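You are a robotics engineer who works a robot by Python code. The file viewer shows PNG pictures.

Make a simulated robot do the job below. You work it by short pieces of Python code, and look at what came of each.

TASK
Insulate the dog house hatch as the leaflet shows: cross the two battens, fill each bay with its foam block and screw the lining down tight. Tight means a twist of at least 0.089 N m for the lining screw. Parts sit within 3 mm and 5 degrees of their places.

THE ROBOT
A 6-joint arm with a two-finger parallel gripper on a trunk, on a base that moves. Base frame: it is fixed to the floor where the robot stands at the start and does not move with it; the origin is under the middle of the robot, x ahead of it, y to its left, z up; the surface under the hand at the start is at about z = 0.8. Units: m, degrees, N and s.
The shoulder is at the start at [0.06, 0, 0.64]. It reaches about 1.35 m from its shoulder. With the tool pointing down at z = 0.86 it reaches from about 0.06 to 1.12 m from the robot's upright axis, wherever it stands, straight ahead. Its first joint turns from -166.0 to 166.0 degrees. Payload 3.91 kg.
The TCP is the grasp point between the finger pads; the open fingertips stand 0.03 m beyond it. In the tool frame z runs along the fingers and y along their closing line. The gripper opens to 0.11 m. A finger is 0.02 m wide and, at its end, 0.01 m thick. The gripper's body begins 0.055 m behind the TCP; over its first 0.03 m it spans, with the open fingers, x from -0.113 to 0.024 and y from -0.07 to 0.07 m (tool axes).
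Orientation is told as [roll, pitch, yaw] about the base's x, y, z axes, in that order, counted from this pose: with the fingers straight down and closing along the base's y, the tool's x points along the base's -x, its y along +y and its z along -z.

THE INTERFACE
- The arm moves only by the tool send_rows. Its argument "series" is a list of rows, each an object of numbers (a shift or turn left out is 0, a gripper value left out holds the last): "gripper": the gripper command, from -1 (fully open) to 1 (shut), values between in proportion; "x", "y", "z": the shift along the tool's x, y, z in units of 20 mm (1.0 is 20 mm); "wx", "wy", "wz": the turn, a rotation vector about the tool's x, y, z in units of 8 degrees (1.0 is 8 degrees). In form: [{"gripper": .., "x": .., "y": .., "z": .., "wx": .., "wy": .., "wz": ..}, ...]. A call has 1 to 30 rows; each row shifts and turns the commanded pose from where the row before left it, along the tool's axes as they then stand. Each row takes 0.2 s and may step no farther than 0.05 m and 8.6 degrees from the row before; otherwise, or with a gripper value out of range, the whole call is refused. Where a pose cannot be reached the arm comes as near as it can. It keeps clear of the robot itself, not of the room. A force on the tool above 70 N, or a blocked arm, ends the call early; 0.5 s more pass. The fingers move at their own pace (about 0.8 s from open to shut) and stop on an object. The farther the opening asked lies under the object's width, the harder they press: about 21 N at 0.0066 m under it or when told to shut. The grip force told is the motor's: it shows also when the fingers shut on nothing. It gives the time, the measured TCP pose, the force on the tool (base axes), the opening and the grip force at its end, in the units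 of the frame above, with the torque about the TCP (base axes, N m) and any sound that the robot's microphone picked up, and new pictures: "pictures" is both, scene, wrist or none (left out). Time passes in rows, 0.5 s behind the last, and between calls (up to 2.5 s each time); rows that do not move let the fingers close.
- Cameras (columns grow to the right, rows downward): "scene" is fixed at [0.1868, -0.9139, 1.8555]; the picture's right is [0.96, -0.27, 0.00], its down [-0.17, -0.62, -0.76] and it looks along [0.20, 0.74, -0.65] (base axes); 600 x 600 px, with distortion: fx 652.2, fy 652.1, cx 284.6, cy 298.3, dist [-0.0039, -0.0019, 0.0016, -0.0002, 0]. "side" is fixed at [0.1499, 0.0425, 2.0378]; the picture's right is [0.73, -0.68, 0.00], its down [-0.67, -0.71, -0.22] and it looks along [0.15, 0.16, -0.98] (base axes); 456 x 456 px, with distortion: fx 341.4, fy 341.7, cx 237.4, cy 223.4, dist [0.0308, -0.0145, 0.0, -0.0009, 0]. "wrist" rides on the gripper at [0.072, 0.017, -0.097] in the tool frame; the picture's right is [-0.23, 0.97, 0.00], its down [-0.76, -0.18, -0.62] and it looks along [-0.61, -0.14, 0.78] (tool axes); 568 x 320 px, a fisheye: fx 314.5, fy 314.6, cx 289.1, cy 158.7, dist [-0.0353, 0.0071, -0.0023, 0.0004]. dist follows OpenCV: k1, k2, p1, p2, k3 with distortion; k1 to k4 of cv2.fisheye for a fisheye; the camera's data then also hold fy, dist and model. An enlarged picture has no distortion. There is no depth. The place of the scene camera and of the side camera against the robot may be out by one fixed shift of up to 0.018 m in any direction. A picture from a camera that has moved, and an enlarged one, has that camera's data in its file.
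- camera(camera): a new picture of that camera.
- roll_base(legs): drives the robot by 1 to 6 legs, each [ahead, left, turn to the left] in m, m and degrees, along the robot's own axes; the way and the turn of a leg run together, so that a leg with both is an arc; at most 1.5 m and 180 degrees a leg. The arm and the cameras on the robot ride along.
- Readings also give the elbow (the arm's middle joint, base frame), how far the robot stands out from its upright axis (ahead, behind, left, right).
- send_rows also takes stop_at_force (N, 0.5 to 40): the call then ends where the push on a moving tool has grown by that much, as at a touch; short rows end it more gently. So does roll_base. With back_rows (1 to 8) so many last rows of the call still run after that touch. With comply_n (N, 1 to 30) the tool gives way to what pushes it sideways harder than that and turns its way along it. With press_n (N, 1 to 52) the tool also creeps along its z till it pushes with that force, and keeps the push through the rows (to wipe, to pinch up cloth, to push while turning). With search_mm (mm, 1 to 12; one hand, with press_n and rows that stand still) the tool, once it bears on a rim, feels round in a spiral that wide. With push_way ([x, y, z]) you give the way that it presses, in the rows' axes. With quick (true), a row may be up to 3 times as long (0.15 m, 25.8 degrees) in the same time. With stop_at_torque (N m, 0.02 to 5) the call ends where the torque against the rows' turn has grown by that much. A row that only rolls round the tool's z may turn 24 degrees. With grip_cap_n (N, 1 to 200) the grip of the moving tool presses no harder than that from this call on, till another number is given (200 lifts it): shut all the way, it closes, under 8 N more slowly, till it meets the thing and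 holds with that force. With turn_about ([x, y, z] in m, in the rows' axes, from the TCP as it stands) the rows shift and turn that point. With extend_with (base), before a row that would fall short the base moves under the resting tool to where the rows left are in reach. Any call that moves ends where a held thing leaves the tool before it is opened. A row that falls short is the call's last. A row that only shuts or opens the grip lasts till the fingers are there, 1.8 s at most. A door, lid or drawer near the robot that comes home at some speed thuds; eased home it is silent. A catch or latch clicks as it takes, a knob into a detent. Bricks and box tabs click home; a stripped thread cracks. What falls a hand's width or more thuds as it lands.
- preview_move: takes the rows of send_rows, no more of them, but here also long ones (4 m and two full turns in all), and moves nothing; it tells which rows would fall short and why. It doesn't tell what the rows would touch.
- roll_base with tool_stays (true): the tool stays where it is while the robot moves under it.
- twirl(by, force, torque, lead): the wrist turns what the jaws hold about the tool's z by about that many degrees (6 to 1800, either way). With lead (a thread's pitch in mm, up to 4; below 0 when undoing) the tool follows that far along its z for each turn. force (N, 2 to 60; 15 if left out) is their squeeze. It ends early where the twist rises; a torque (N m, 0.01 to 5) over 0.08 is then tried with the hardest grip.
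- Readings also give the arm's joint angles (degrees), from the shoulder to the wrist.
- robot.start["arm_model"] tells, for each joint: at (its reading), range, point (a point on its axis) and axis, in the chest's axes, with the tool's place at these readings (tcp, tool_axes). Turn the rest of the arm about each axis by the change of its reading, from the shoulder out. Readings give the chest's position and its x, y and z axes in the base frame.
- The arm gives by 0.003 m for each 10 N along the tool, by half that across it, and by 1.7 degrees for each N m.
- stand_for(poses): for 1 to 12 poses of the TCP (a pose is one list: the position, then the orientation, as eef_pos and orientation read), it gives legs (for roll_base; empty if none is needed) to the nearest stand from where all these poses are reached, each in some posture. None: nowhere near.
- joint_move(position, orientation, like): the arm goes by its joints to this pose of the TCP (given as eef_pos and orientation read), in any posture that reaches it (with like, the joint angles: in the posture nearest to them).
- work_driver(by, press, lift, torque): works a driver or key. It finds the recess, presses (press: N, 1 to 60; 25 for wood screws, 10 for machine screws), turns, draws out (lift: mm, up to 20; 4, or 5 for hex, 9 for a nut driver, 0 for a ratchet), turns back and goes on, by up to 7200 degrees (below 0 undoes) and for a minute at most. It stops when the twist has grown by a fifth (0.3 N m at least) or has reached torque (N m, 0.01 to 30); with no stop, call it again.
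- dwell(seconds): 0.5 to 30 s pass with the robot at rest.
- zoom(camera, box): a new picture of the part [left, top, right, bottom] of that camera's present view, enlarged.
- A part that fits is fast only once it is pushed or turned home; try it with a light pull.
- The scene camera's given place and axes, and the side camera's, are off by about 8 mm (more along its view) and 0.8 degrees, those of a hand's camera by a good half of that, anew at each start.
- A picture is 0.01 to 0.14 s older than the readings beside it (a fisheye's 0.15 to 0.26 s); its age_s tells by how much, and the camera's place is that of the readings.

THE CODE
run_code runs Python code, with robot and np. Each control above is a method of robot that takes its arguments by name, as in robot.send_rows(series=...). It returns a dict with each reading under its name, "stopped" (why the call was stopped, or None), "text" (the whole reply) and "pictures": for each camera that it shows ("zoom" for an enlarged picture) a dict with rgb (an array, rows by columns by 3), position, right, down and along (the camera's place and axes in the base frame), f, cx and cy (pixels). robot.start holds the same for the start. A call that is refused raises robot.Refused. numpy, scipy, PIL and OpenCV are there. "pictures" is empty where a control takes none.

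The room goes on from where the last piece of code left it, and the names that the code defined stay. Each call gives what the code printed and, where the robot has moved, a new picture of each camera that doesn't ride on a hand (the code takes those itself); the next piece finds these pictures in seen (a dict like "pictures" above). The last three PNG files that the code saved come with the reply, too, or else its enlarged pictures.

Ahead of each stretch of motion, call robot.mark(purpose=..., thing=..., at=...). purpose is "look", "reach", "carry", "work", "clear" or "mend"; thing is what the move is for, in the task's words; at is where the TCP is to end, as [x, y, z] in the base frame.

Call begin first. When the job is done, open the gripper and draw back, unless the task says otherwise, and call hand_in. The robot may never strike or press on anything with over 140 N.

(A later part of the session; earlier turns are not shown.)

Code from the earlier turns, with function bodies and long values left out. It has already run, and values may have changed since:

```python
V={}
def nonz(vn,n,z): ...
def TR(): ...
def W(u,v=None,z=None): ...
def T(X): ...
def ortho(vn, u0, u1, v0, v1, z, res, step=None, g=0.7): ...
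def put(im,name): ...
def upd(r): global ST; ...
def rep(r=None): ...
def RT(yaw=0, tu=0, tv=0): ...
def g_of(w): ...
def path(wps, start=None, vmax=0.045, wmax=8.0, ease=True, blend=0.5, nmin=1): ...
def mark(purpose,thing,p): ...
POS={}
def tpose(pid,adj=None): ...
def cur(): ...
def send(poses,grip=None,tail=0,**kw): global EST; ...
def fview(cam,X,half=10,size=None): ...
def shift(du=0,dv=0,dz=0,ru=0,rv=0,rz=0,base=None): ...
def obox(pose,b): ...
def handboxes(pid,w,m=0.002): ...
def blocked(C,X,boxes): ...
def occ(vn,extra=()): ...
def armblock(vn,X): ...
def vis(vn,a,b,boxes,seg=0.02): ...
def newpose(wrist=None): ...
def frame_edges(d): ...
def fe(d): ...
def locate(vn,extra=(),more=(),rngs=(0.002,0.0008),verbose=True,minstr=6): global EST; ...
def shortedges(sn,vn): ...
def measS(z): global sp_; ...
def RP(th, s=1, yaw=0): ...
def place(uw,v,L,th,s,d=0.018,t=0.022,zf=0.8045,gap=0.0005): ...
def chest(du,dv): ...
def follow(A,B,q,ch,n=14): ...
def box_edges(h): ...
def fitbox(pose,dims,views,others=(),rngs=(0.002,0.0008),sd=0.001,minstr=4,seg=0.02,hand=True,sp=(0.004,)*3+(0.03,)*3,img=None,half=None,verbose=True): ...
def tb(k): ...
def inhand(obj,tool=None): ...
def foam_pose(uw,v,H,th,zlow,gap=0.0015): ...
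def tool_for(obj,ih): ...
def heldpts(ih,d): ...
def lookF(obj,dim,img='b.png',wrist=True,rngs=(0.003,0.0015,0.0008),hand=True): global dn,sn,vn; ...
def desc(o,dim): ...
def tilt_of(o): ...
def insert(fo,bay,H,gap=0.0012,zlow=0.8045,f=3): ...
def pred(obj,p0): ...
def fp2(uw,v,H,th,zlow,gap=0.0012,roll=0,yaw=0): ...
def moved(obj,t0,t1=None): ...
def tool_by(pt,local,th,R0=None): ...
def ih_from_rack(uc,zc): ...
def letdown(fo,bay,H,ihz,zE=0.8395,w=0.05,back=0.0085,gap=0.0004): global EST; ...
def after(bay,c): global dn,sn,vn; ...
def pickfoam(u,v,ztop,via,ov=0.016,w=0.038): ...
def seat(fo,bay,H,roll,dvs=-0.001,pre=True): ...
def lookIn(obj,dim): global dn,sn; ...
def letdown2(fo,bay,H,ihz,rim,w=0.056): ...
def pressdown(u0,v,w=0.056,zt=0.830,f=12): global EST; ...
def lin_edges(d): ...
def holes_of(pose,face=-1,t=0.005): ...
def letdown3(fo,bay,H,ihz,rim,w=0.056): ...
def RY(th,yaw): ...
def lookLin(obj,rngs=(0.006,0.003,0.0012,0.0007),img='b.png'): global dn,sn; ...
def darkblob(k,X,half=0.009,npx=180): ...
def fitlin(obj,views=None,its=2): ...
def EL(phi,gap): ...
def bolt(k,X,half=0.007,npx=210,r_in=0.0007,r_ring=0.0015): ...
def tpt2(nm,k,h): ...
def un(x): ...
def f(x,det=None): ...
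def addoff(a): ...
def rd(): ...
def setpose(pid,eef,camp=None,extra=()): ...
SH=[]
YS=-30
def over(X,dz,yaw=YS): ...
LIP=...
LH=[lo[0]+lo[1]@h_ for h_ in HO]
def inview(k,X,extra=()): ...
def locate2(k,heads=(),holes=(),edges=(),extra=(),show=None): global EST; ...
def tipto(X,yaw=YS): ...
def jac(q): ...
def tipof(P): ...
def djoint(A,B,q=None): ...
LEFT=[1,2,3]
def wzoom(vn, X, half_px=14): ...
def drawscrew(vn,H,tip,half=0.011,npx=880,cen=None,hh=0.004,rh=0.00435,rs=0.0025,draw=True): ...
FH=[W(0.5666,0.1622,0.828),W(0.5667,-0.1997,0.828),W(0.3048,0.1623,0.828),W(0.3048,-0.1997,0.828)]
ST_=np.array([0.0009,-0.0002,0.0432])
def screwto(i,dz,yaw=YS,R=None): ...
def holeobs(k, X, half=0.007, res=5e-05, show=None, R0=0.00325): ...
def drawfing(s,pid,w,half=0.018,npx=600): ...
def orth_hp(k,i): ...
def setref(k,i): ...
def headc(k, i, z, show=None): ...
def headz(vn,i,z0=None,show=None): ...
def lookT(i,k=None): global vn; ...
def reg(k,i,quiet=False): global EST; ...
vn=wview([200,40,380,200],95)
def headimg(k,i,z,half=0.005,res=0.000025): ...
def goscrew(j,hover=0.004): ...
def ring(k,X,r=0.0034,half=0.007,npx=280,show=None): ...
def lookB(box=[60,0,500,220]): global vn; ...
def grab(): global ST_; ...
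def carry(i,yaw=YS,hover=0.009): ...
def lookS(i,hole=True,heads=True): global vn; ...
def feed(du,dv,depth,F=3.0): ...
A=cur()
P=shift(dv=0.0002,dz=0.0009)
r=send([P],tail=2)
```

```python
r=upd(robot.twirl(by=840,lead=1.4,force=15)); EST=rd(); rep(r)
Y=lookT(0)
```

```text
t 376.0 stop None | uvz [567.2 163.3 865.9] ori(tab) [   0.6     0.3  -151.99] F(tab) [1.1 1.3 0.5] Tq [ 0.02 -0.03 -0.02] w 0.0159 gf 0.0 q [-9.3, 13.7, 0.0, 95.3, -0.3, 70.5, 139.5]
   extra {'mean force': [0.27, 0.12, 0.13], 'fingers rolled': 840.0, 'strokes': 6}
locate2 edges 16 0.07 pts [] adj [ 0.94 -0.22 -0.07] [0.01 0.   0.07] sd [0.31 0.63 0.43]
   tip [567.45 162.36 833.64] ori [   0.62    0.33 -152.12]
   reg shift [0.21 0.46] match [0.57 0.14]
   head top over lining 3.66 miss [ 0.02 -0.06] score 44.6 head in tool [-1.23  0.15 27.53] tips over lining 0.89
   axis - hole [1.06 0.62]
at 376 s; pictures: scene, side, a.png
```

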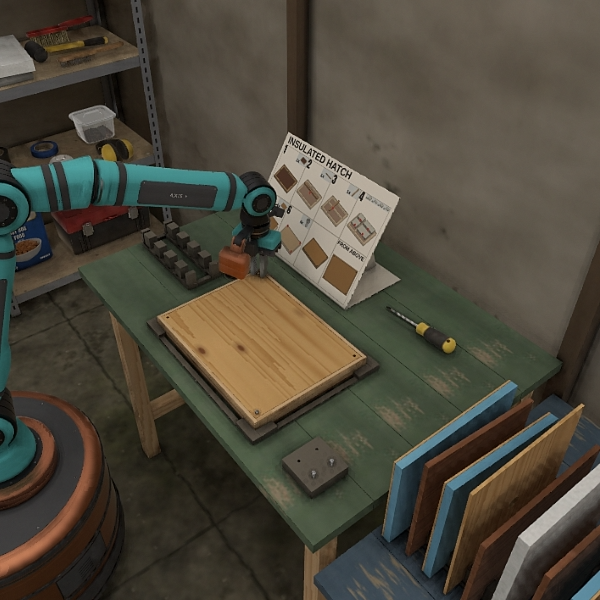

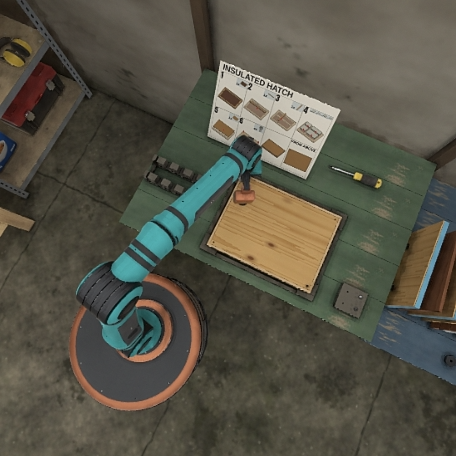

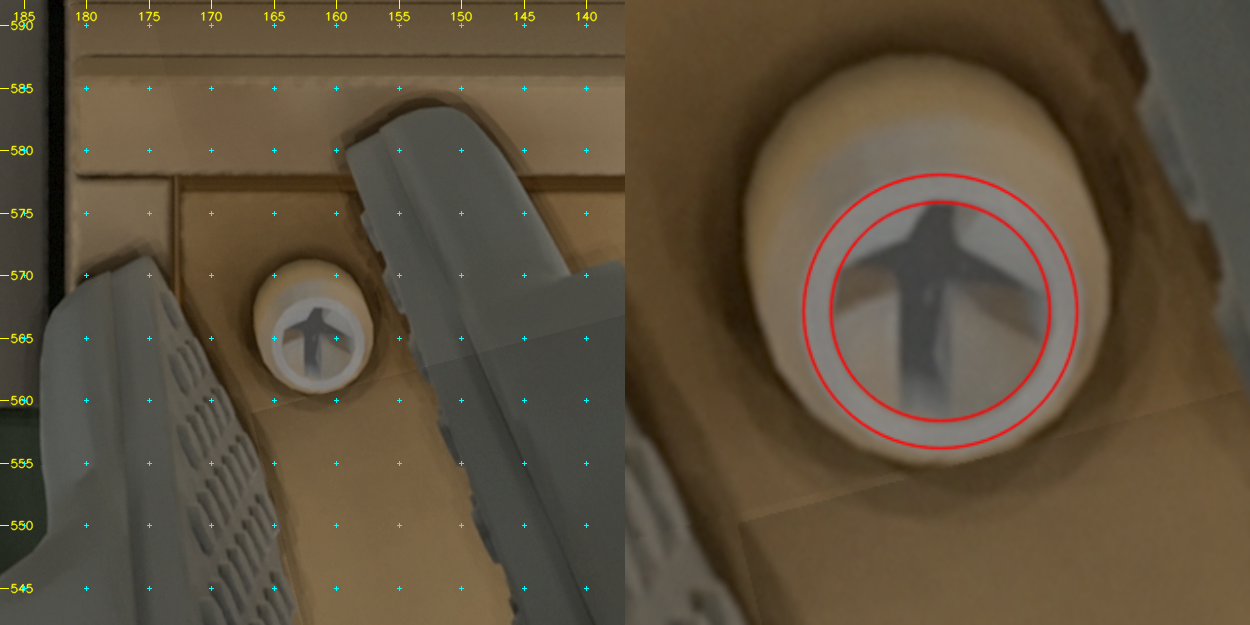

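```python
EST=rd()
ps=goscrew(3)
print([np.round(T(tipof(p))*1e3).tolist() for p in ps])
mark('reach','lining screw',over(SH[3],-0.0045)[0])
r=send(ps,grip=g_of(0.020),tail=2); h=lookB()
```

```text
18 rows; q end [ 36.  24.   0.  80.  -0.  76. -28.] min [ -9.  11.   0.  78.  -1.  72. -28.] max [ 36.  24.   0.  95.  -0.  78. 139.] maxstep 11.0
  near: {'fing-frame': (21, 0), 'fing-screws': (17, 17)}
[[566.0, 162.0, 854.0], [551.0, 130.0, 862.0], [534.0, 95.0, 862.0], [517.0, 60.0, 862.0], [500.0, 25.0, 862.0], [484.0, -9.0, 862.0], [467.0, -44.0, 862.0], [450.0, -79.0, 862.0], [433.0, -114.0, 862.0], [416.0, -149.0, 862.0], [399.0, -183.0, 862.0], [382.0, -218.0, 862.0], [366.0, -253.0, 862.0], [349.0, -288.0, 862.0], [332.0, -323.0, 862.0], [315.0, -358.0, 862.0], [304.0, -380.0, 853.0], [304.0, -381.0, 840.0]]
t 380.2 stop None | uvz [ 306.4 -382.7  867.1] ori(tab) [  0.4    0.3  -29.89] F(tab) [ 0.   0.6 -0.8] Tq [-0.01  0.   -0.03] w 0.0199 gf 0.1 q [35.9, 24.5, 0.0, 79.1, 0.0, 76.5, -27.9]
   extra {'mean force': [0.25, 0.07, -0.11], "joints allow a turn about the tool's z of": [200.0, -140.0]}
locate2 edges 9 0.09 pts [-0.1 -0.1] adj [-0.37 -1.09  1.33] [ 0.03 -0.01  0.02] sd [0.17 0.1  0.32]
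   tip [ 305.96 -384.12  836.94] ori [  0.48   0.14 -30.01]
   head in tool [ 3.58  1.78 31.7 ]  head-tip uvz [-2.2   3.34 -1.38]
at 380 s; pictures: scene, side, a.png
```

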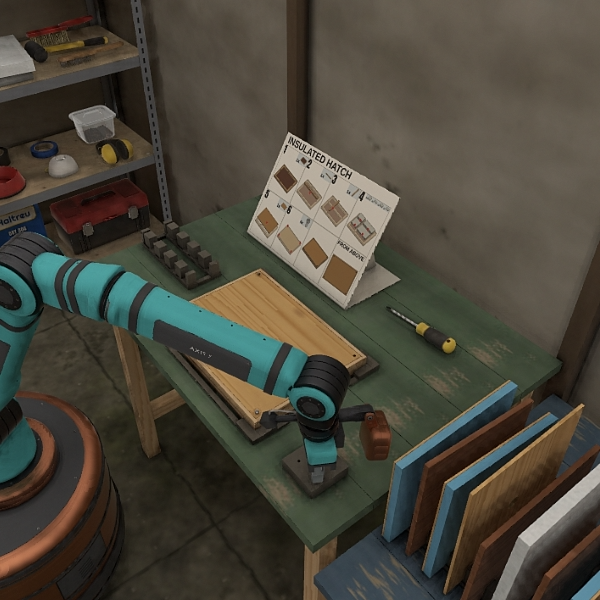

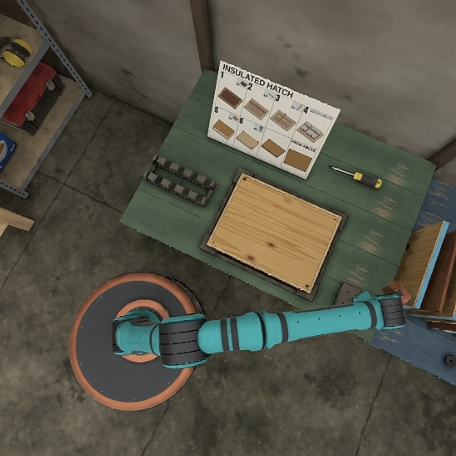

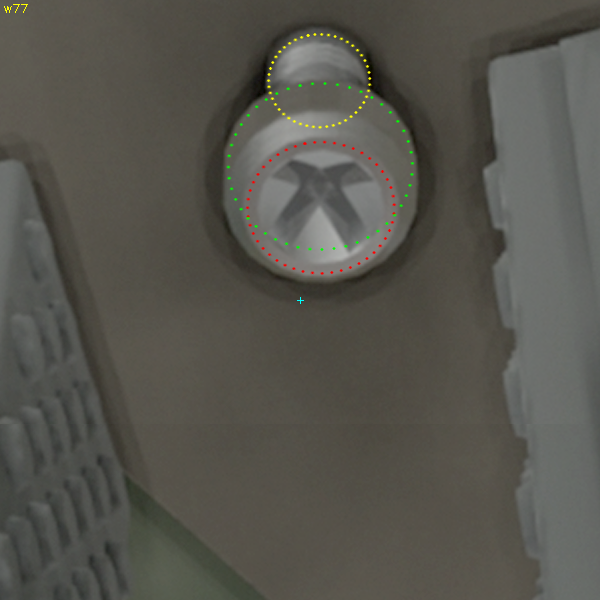

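```python
d=T(SH[3]-tipof(cur())); A=cur(); t0=tipof(A)
Rg=RT(YS)
P1=tipto(t0+TR()@np.array([d[0]*0.85,d[1]*0.85,-0.0003])); P2=tipto(t0+TR()@np.array([d[0]*0.85,d[1]*0.85,d[2]-0.0042]))
print(np.round(djoint(A,P1),3),np.round(djoint(P1,P2),3))
r=send([P1]+path([P2],start=P1,vmax=0.004,ease=False),tail=2); h=lookB(); print('actual',np.round(djoint(A,cur()),3))
```

```text
[-0.096 -0.486  0.777 -0.366 -0.641  0.171] [ 0.002  0.085  0.427 -0.    -0.512 -0.002]
t 381.3 stop None | uvz [ 303.3 -379.6  862.8] ori(tab) [ -0.1    0.4  -29.89] F(tab) [ 0.1 -0.4  0. ] Tq [-0.   -0.01 -0.01] w 0.0199 gf 0.0 q [35.8, 24.2, 0.0, 80.2, -0.4, 75.7, -27.7]
   extra {'mean force': [0.4, -0.42, -0.14], "joints allow a turn about the tool's z of": [200.0, -140.0]}
locate2 edges 12 0.09 pts [ 0.  -0.2] adj [ 0.1  -0.88  0.3 ] [ 0.02 -0.01  0.01] sd [0.15 0.09 0.27]
   tip [ 303.44 -380.74  831.86] ori [ -0.04   0.28 -30.04]
   head in tool [-0.27  0.12 26.6 ]  head-tip uvz [ 0.31 -0.04  3.7 ]
actual [-0.124 -0.381  1.122 -0.539 -0.853  0.295]
at 381 s; pictures: scene, side, a.png
```

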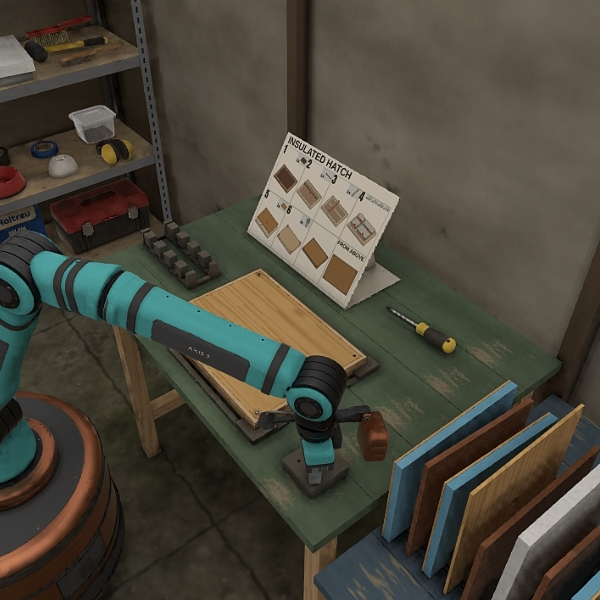

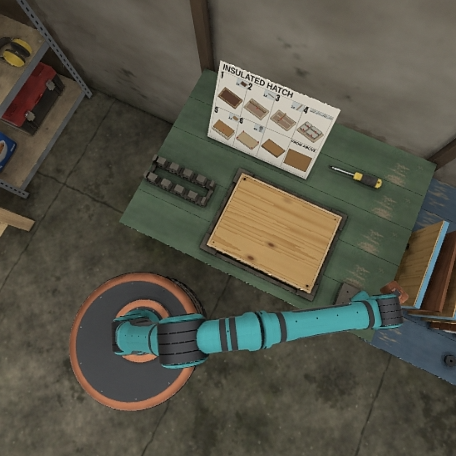

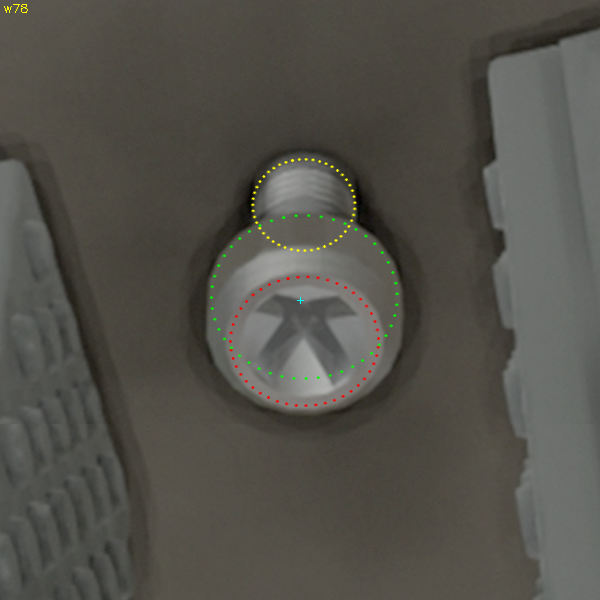

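```python
grab(); ps=carry(2)
```

```text
t 381.9 stop None | uvz [ 304.2 -378.9  863. ] ori(tab) [ -0.1   -0.1  -29.99] F(tab) [-0.9  0.  -0.1] Tq [-0.01  0.01  0.  ] w 0.0079 gf 20.5 q [35.8, 24.0, 0.0, 80.4, -0.3, 75.3, -27.8]
   extra {'mean force': [0.04, -0.28, -0.22], "joints allow a turn about the tool's z of": [200.0, -140.0]}
locate2 edges 12 0.06 pts [] adj [-0.38 -0.03  0.35] [0.03 0.   0.02] sd [0.19 0.17 0.4 ]
   tip [ 303.77 -380.57  831.87] ori [ -0.04  -0.2  -30.1 ]
screw tip in tool [-0.11 -0.2  44.61] h [-0.11 -0.19 26.61]
19 rows; q end [ -3. -10.   0. 120.  -0.  70.  11.] min [ -3. -11.   0.  78.  -0.  70. -27.] max [ 36.  24.   0. 120.  -0.  78.  11.] maxstep 4.0
  near: {'fing-screws': (15, 0), 'fing-frame': (23, 18)}
[[304.0, -381.0, 837.0], [304.0, -381.0, 843.0], [304.0, -380.0, 862.0], [304.0, -349.0, 877.0], [304.0, -312.0, 877.0], [304.0, -275.0, 877.0], [304.0, -237.0, 877.0], [304.0, -200.0, 877.0], [304.0, -162.0, 877.0], [304.0, -125.0, 877.0], [304.0, -87.0, 878.0], [304.0, -50.0, 878.0], [305.0, -12.0, 878.0], [305.0, 25.0, 878.0], [305.0, 62.0, 878.0], [305.0, 100.0, 878.0], [305.0, 137.0, 878.0], [305.0, 161.0, 869.0], [305.0, 162.0, 856.0]]
26 rows; q end [ -3. -10.   0. 122.  -0.  68. 141.] min [ -3. -10.   0. 122.  -0.  68. -49.] max [ -3. -10.   0. 122.  -0.  68. 141.] maxstep 10.0
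  near: {'fing-table': (36, 0), 'fing-jig': (23, 0), 'orange-rack': (52, 5)}
at 382 s; pictures: scene, side, c.png
```

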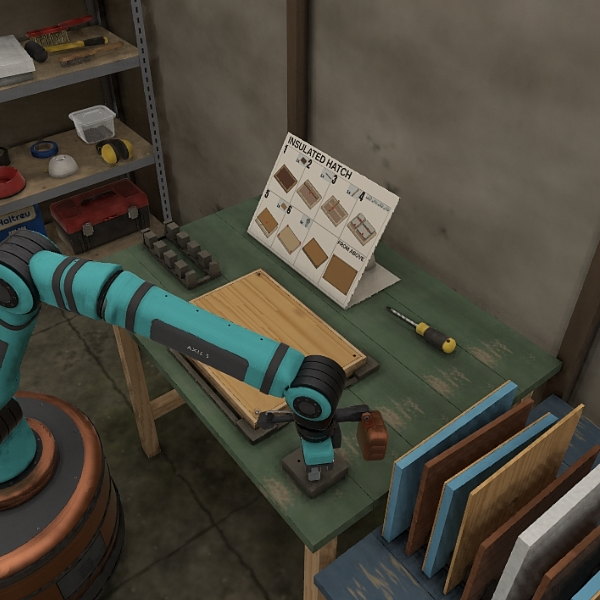

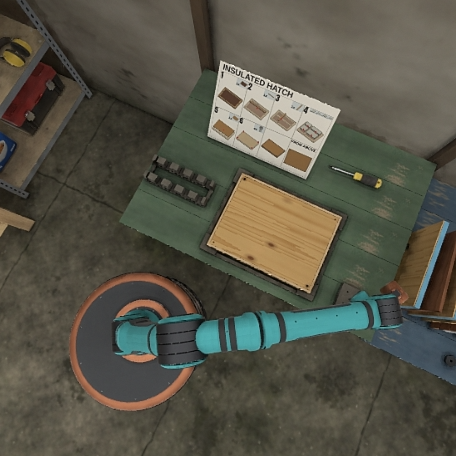

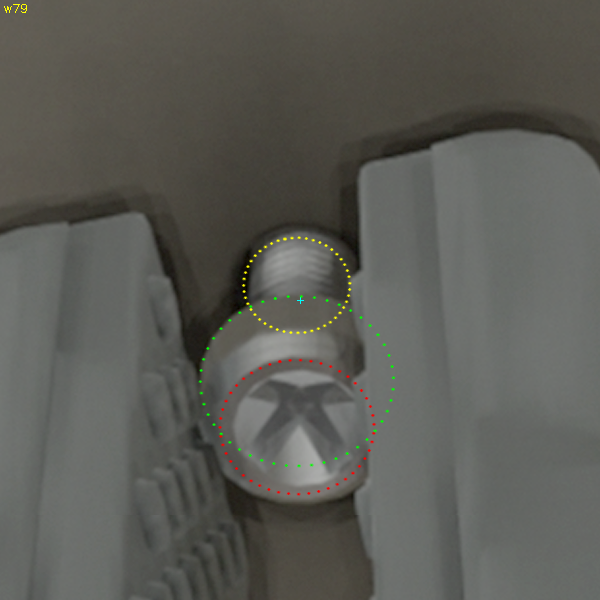

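```python
mark('carry','lining screw',screwto(2,-0.0067)[0])
r=send(ps,tail=2); LEFT.pop(0); print(LEFT)
d=lookS(2); setref(vn,2)
t=T(LH[2]); put(ortho(vn,t[0]-0.025,t[0]+0.025,t[1]-0.025,t[1]+0.025,t[2],0.00008,step=0.005),'c.png')
```

```text
t 386.7 stop None | uvz [300.9 164.6 887. ] ori(tab) [ -0.2    0.2  -29.79] F(tab) [0.1 0.1 0. ] Tq [ 0.04 -0.01  0.  ] w 0.0079 gf 21.1 q [-2.2, -10.7, 0.0, 120.3, -0.3, 70.8, 10.3]
   extra {'mean force': [0.18, 0.22, -0.18], "joints allow a turn about the tool's z of": [160.0, -180.0]}
[1]
locate2 edges 18 0.08 pts [] adj [ 0.46  0.76 -0.03] [-0.   -0.    0.08] sd [0.24 0.17 0.61]
   tip [300.51 164.79 855.3 ] ori [ -0.12   0.13 -29.92]
   screw tip - hole (uvz) [-4.45  2.42  8.21]  axis-hole [-4.45  2.65  8.21]
at 387 s; pictures: scene, side, a.png, c.png
```

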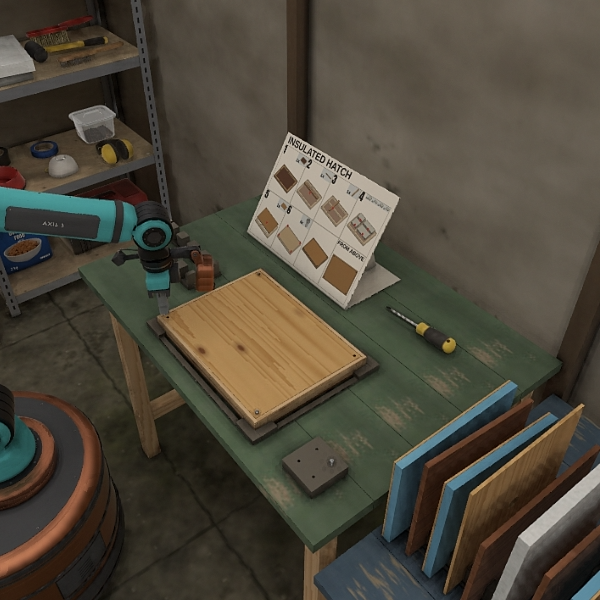

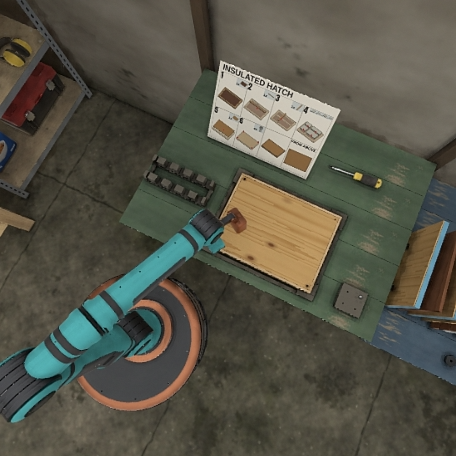

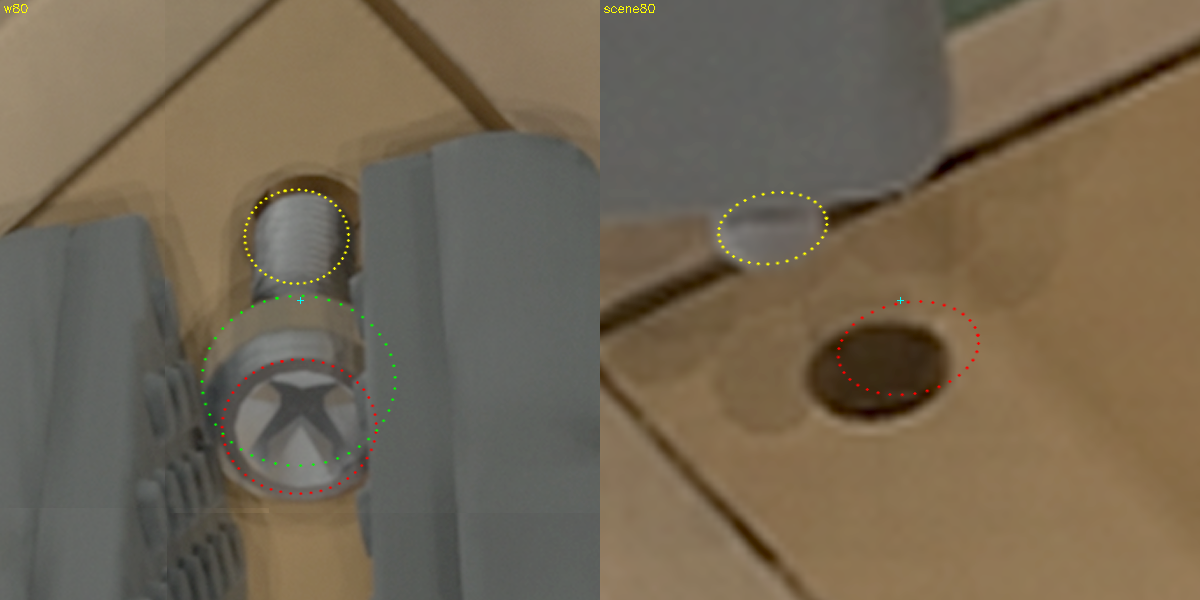

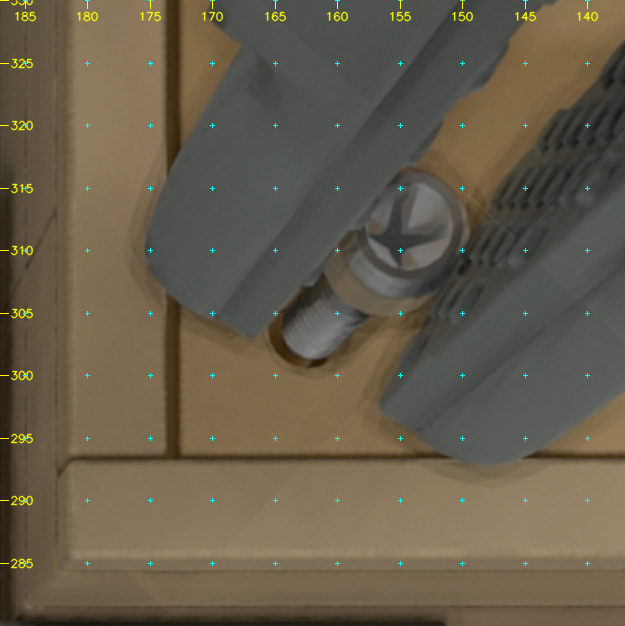

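```python
s=fview('scene',np.array(LH),16); sd_=fview('side',np.array(LH),10)
def corner(k,i,half=0.022,res=0.00014):
    t=T(LH[i]); return ortho(k,t[0]-half,t[0]+half,t[1]-half,t[1]+half,t[2],res,step=0.01)[:310,:310]
old=[k for k in V if k.startswith('scene') and 44<=int(k[5:])<=50]; print(old,[len(V[k]['tiles']) for k in old])
put(np.vstack([np.hstack([corner(k,i) for i in range(4)]) for k in ('scene50',s)]),'a.png')
olds=[k for k in V if k.startswith('side')]; print(olds)
put(np.vstack([np.hstack([corner(k,i) for i in range(4)]) for k in (olds[-2],sd_)]),'b.png')
```

```text
['scene44', 'scene45', 'scene46', 'scene47', 'scene48', 'scene49', 'scene50'] [6, 6, 6, 6, 6, 7, 1]
['side0', 'side1', 'side2', 'side5', 'side6', 'side7', 'side8', 'side10', 'side11', 'side12', 'side13', 'side14', 'side16', 'side17', 'side18', 'side19', 'side20', 'side21', 'side22', 'side23', 'side24', 'side26', 'side27', 'side28', 'side29', 'side30', 'side32', 'side33', 'side34', 'side35', 'side36', 'side38', 'side39', 'side40', 'side41', 'side42', 'side44', 'side45', 'side46', 'side47', 'side48', 'side49', 'side66', 'side80']
at 387 s; pictures: a.png, b.png
```

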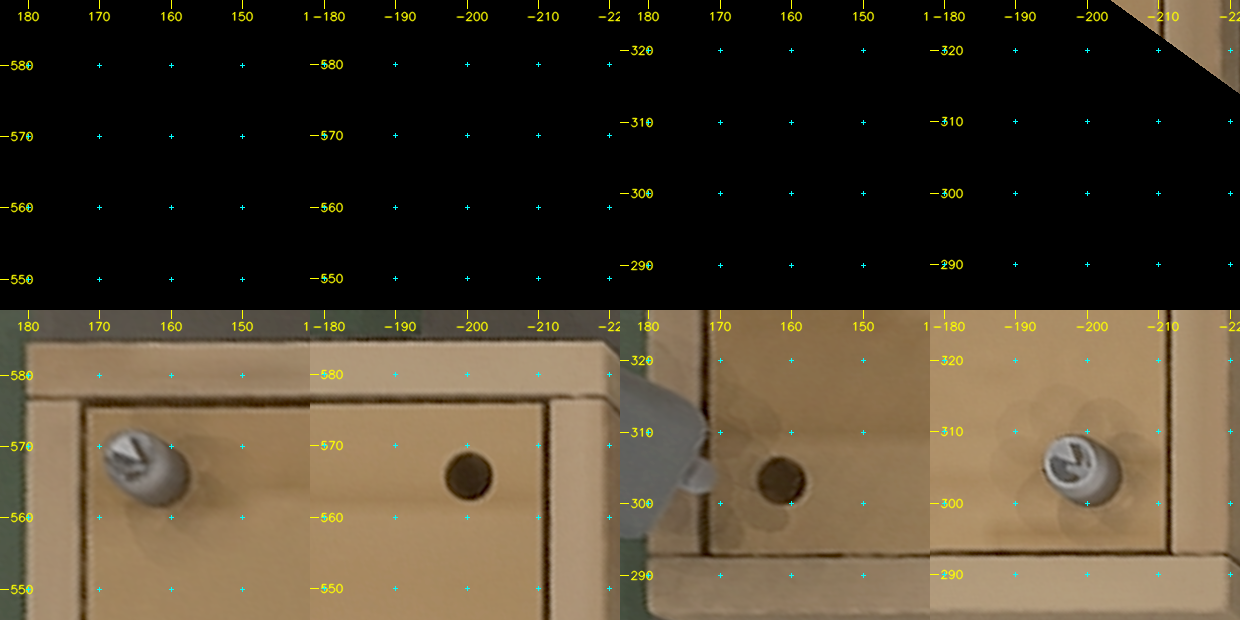

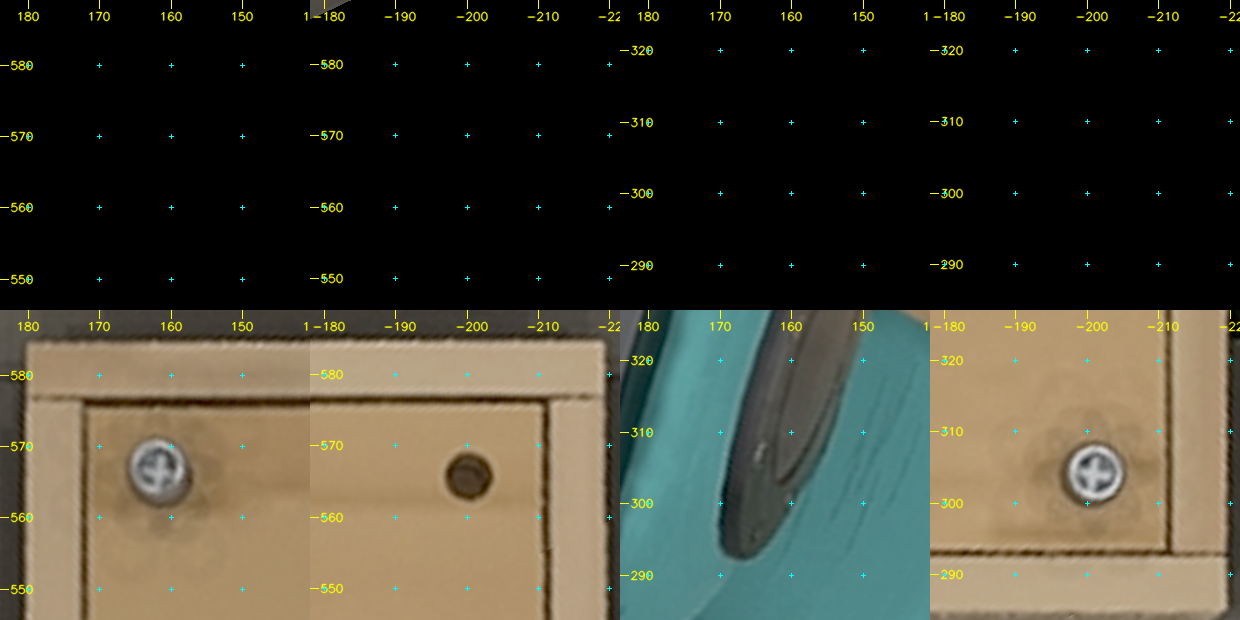

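```python
put(np.vstack([np.hstack([corner(k,i) for i in range(4)]) for k in ('scene49',s)]),'a.png')
put(np.vstack([np.hstack([corner(k,i) for i in range(4)]) for k in ('side49',sd_)]),'b.png')
for k in ('scene49',s,'side49',sd_):
    for i in (1,2):
        try:
            o=holeobs(k,LH[i]); print(k,i,np.round(T(nonz(k,o[0],LH[i][2]))*1e3,2),round(float(o[1]),1))
        except Exception as e: print(k,i,e)
```

```text
scene49 1 [ 567.01 -200.01  833.08] 53.9
scene49 2 [305.   162.01 832.78] 53.2
scene80 1 [ 565.72 -200.26  833.08] 53.6
scene80 2 [303.09 161.41 832.78] 51.3
side49 1 [ 567.08 -199.97  833.08] 51.3
side49 2 [305.   161.92 832.78] 51.8
side80 1 [ 565.73 -200.26  833.08] 51.9
side80 2 [308.76 161.97 832.78] 0.0
at 387 s; pictures: a.png, b.png
```

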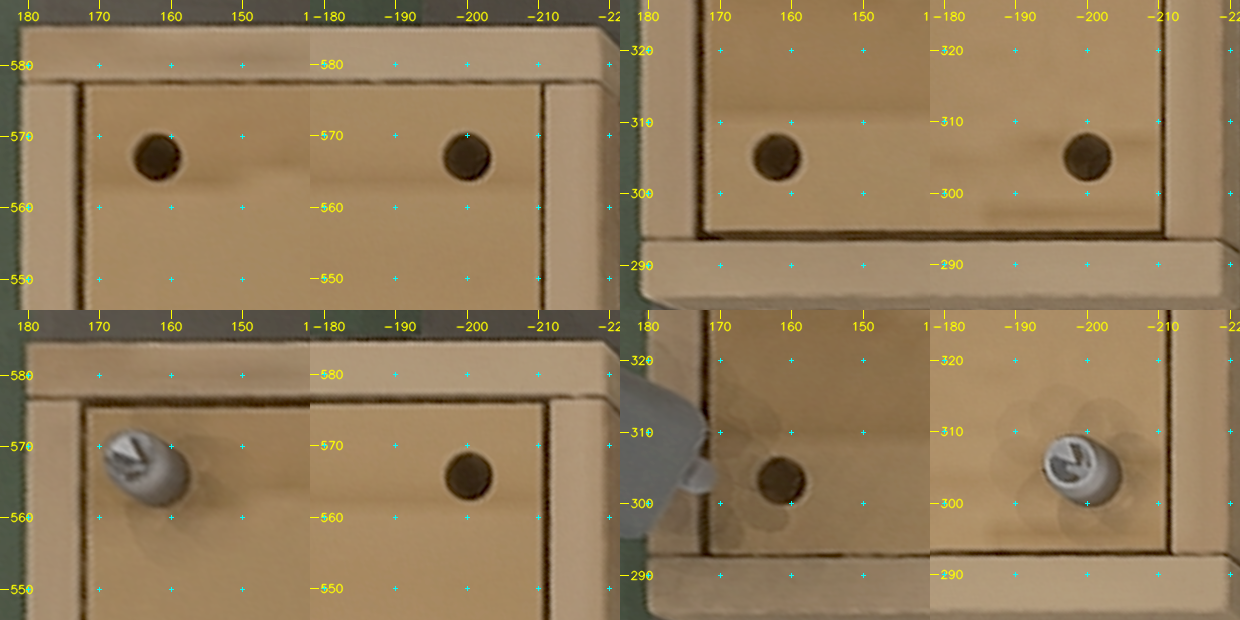

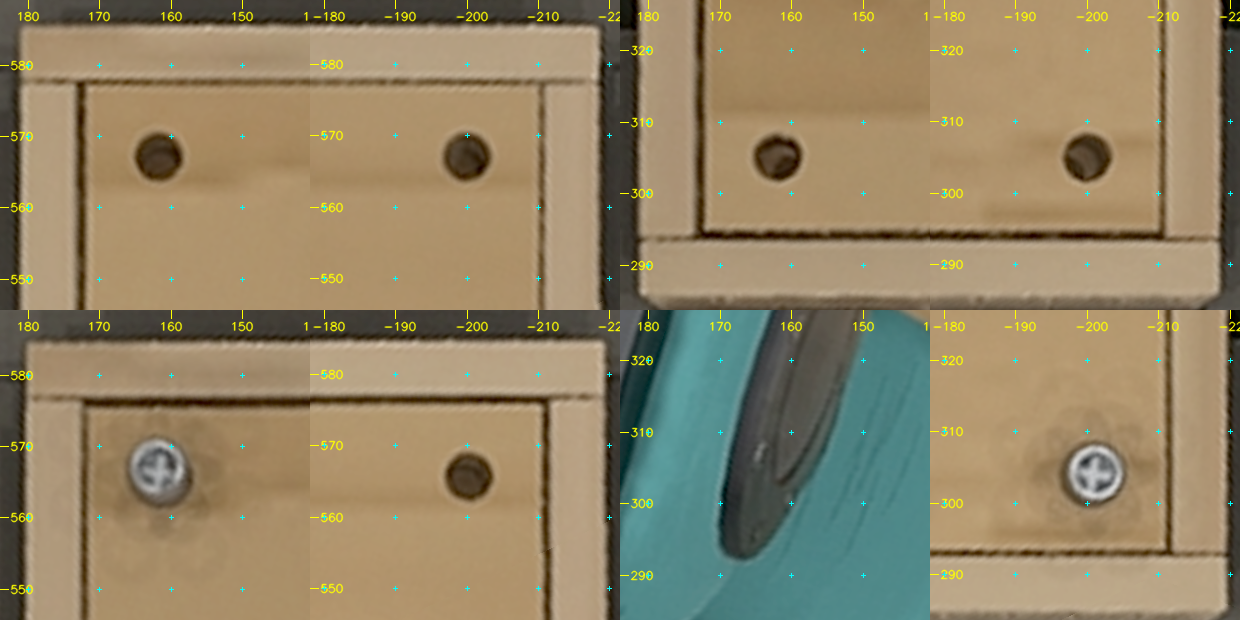

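```python
dF=TR()@np.array([-0.0009,-0.00085,0])
FH=[x+dF for x in FH]; LIP=[(a+dF,b+dF) for a,b in LIP]
for i,(u,v) in enumerate(((565.1,161.7),(565.72,-200.26),(303.1,161.4),(303.7,-200.6))): LH[i]=W(u/1e3,v/1e3,LH[i][2])
HC=[FH[i]+0.35*(LH[i]-FH[i]) for i in range(4)]
for i in range(4): HC[i][2]=LH[i][2]
ST_[1]=0.0001
d=lookS(2); setref(vn,2); A=cur()
P1=shift(du=-d[0]*0.8,dv=-d[1]*0.8,dz=-0.0005); P2=shift(du=-d[0]*0.8,dv=-d[1]*0.8,dz=-(d[2]-0.0045))
print(np.round(djoint(A,P1),3),np.round(djoint(P1,P2),3))
r=send([P1]+path([P2],start=P1,vmax=0.004,ease=False),tail=2); d=lookS(2); print('actual',np.round(djoint(A,cur()),3))
```

```text
locate2 edges 19 0.13 pts [] adj [-0.5  -0.13 -0.11] [-0.01  0.    0.17] sd [0.26 0.17 0.63]
   tip [299.55 163.89 855.23] ori [ -0.13   0.13 -29.83]
   screw tip - hole (uvz) [-3.97  2.47  8.13]  axis-hole [-4.12  2.44  8.13]
[ 0.098  0.378 -0.278 -0.001 -0.101 -0.097] [ 0.002  0.082  0.266 -0.001 -0.348  0.   ]
t 387.6 stop None | uvz [305.7 163.3 882.7] ori(tab) [ -0.2    0.2  -29.79] F(tab) [ 0.3 -0.1  0.5] Tq [ 0.03  0.01 -0.01] w 0.0079 gf 21.0 q [-2.2, -10.2, 0.0, 120.3, -0.3, 70.2, 10.3]
   extra {'mean force': [-0.02, 0.29, -0.14], "joints allow a turn about the tool's z of": [160.0, -180.0]}
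locate2 edges 22 0.21 pts [2.7 0.6] adj [-0.77 -0.65  0.21] [-0.   -0.    0.12] sd [0.25 0.18 0.56]
   tip [304.38 161.7  851.48] ori [ -0.14   0.09 -29.86]
   screw tip - hole (uvz) [0.87 0.28 4.39]  axis-hole [0.73 0.25 4.39]
actual [ 0.048  0.616 -0.141 -0.016 -0.505 -0.009]
at 388 s; pictures: scene, side, a.png, b.png
```

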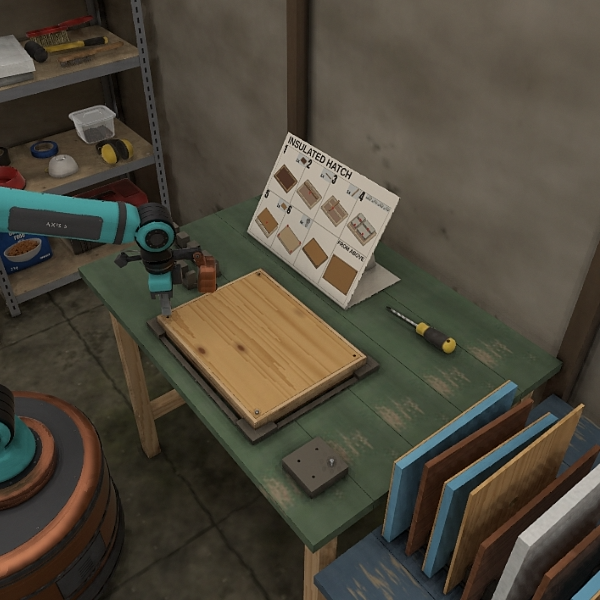

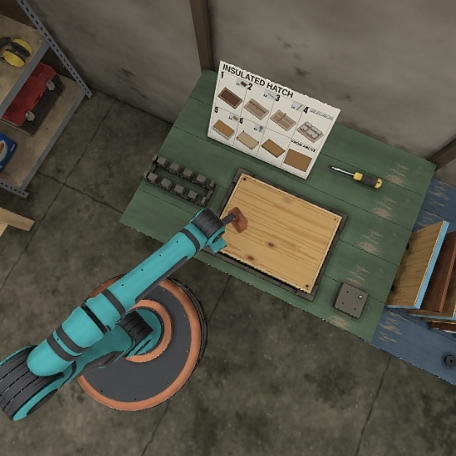

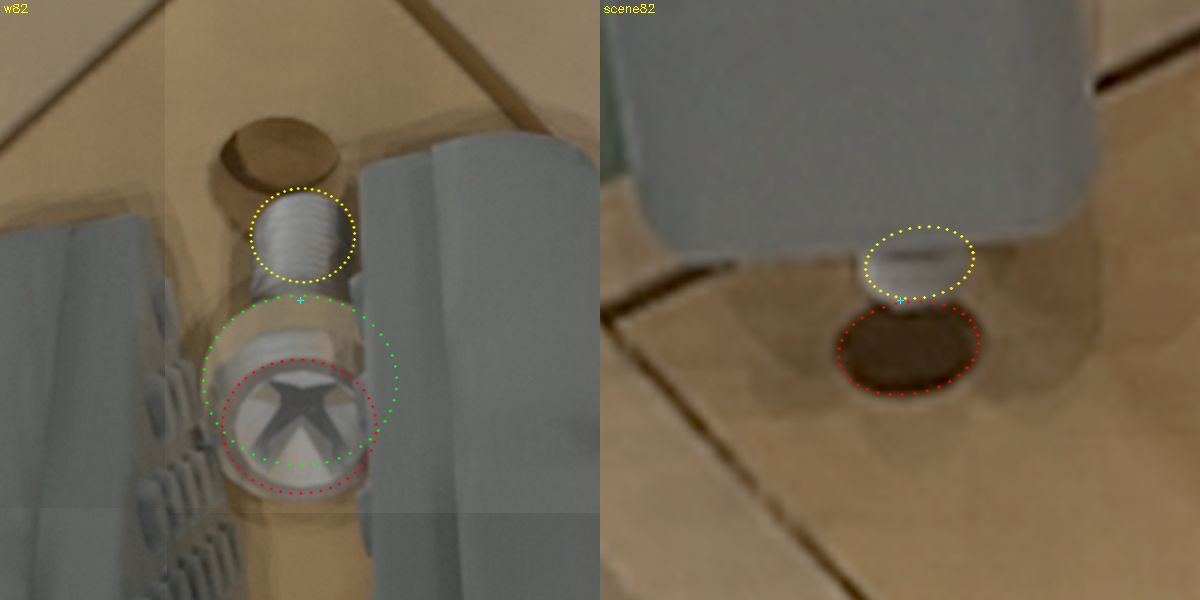

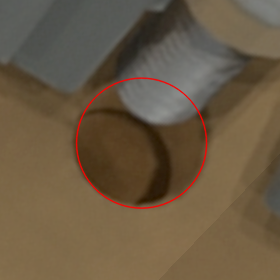

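```python
setref(vn,2)
r=feed(-0.0007,-0.0002,0.012); d=lookS(2,hole=False)
```

```text
t 391.0 stop stopped in row 15: the force on the tool changed by as much as was asked; the commanded pose now lies on the row's line, as far along as the tool got | uvz [303.9 162.6 871.8] ori(tab) [ -0.2    0.2  -29.79] F(tab) [ 0.4  0.4 -1. ] Tq [-0.03  0.    0.  ] w 0.0079 gf 20.9 q [-2.1, -9.9, 0.0, 121.1, -0.3, 69.1, 10.2]
   extra {"joints allow a turn about the tool's z of": [160.0, -180.0], 'stopped in row 15': "the force on the tool changed by as much as was asked; the commanded pose now lies on the row's line, as far along as the tool got"}
locate2 edges 19 0.14 pts [] adj [-0.34 -0.38  0.01] [-0.02  0.    0.16] sd [0.22 0.16 0.49]
   tip [303.4  161.55 840.33] ori [ -0.18   0.1  -29.78]
   screw tip - hole (uvz) [-0.12  0.13 -6.77]  axis-hole [-0.26  0.1  -6.76]
at 391 s; pictures: scene, side, a.png
```

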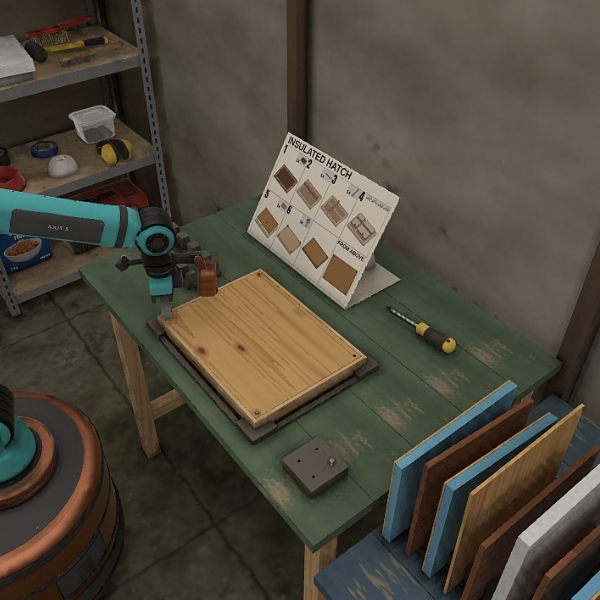

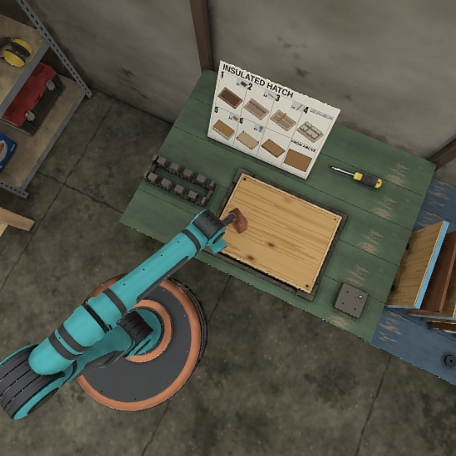

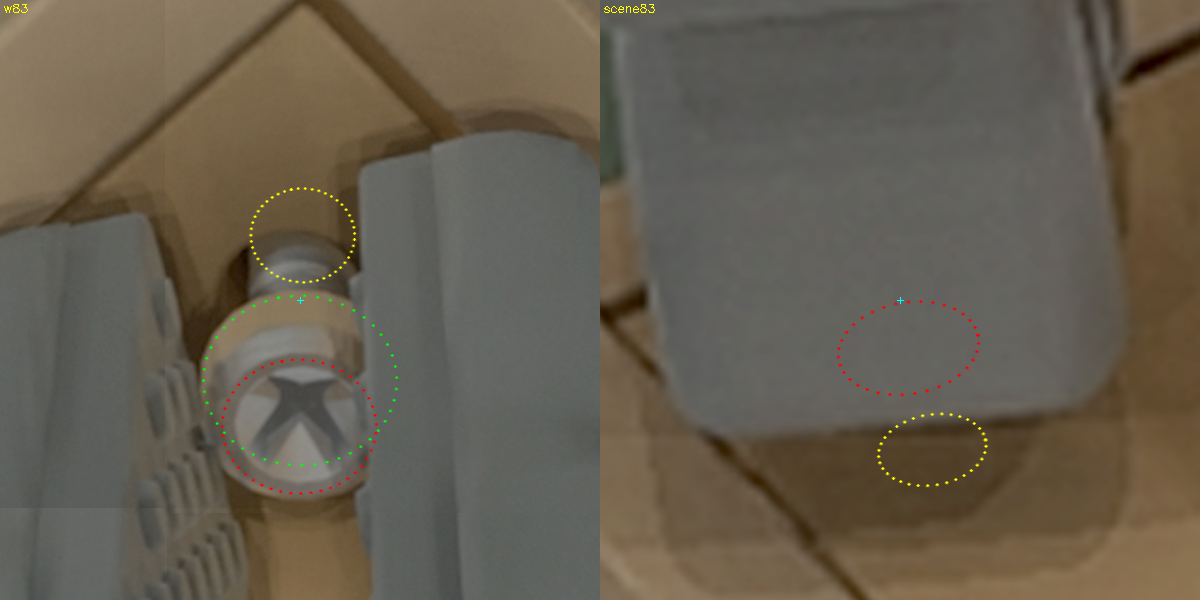

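```python
mark('work','lining screw',over(LH[2],0.001)[0])
r=upd(robot.twirl(by=1600,lead=1.45,force=15)); EST=rd(); rep(r)
Y=lookT(2)
```

```text
t 453.4 stop None | uvz [303.8 163.7 865.6] ori(tab) [   0.9    -0.5  -170.49] F(tab) [-1.1  0.2  0.5] Tq [ 0.03 -0.    0.  ] w 0.0153 gf 0.0 q [-2.6, -9.9, 0.0, 121.8, -1.2, 68.1, 151.7]
   extra {'mean force': [0.03, -0.3, -0.15], 'fingers rolled': 1220.0, 'strokes': 8}
locate2 edges 11 0.02 pts [] adj [-0.16 -1.18 -0.13] [ 0.   -0.    0.01] sd [0.42 0.35 0.56]
   tip [303.2  161.99 834.  ] ori [   0.92   -0.39 -170.64]
   reg shift [0.14 0.1 ] match [0.84 0.74]
   head top over lining 5.64 miss [0.01 0.35] score 40.7 head in tool [ 0.48  0.46 25.89] tips over lining 1.22
   axis - hole [-0.56  0.65]
at 453 s; pictures: scene, side, a.png
```

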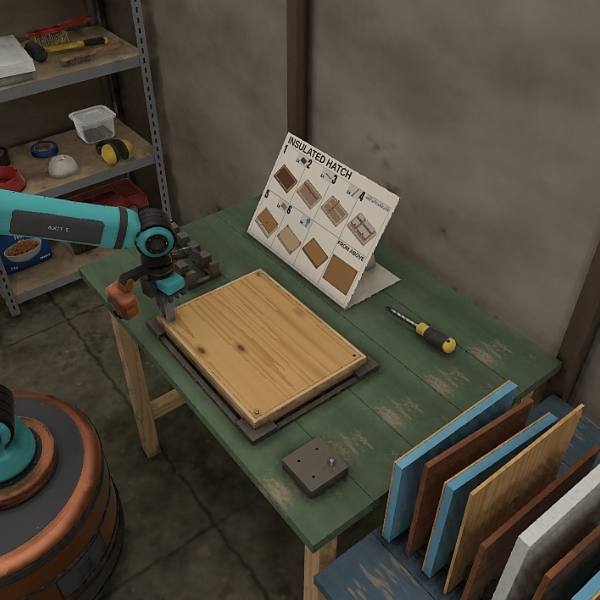

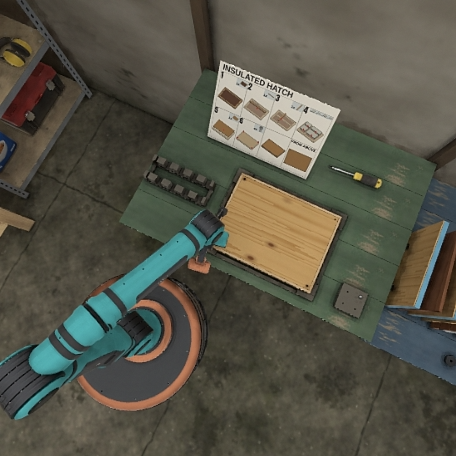

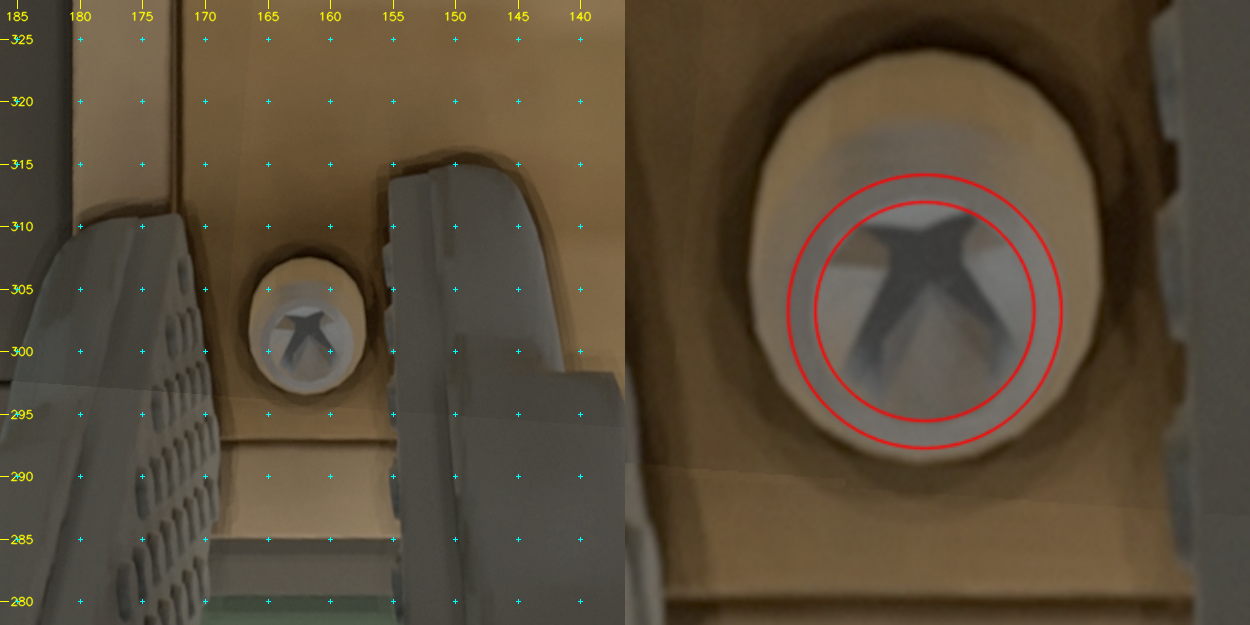

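```python
A=cur(); P=shift(du=0.0003,dv=-0.0003,dz=0.0014); print(np.round(djoint(A,P),3))
r=send([P],tail=2); Y=lookT(2); print('actual',np.round(djoint(A,cur()),3))
```

```text
[ 0.022 -0.004 -0.149  0.001  0.153 -0.025]
t 454.1 stop None | uvz [305.7 161.9 867.8] ori(tab) [   0.8    -0.5  -170.49] F(tab) [-0.  -0.3  0.2] Tq [-0.   -0.03  0.  ] w 0.0153 gf 0.1 q [-2.6, -9.8, 0.0, 121.6, -1.2, 68.2, 151.7]
   extra {'mean force': [-0.18, 0.03, 0.44], "joints allow a turn about the tool's z of": [20.0, -320.0]}
locate2 edges 11 0.02 pts [] adj [-0.21 -0.25  0.11] [0. 0. 0.] sd [0.4  0.29 0.54]
   tip [304.51 161.47 836.01] ori [   0.92   -0.42 -170.64]
   reg shift [0.06 0.24] match [0.82 0.73]
   head top over lining 5.52 miss [0.01 0.25] score 38.8 head in tool [-0.67 -0.06 28.02] tips over lining 3.23
   axis - hole [0.66 0.26]
actual [-0.011  0.079 -0.289 -0.009  0.238  0.009]
at 454 s; pictures: scene, side, a.png
```

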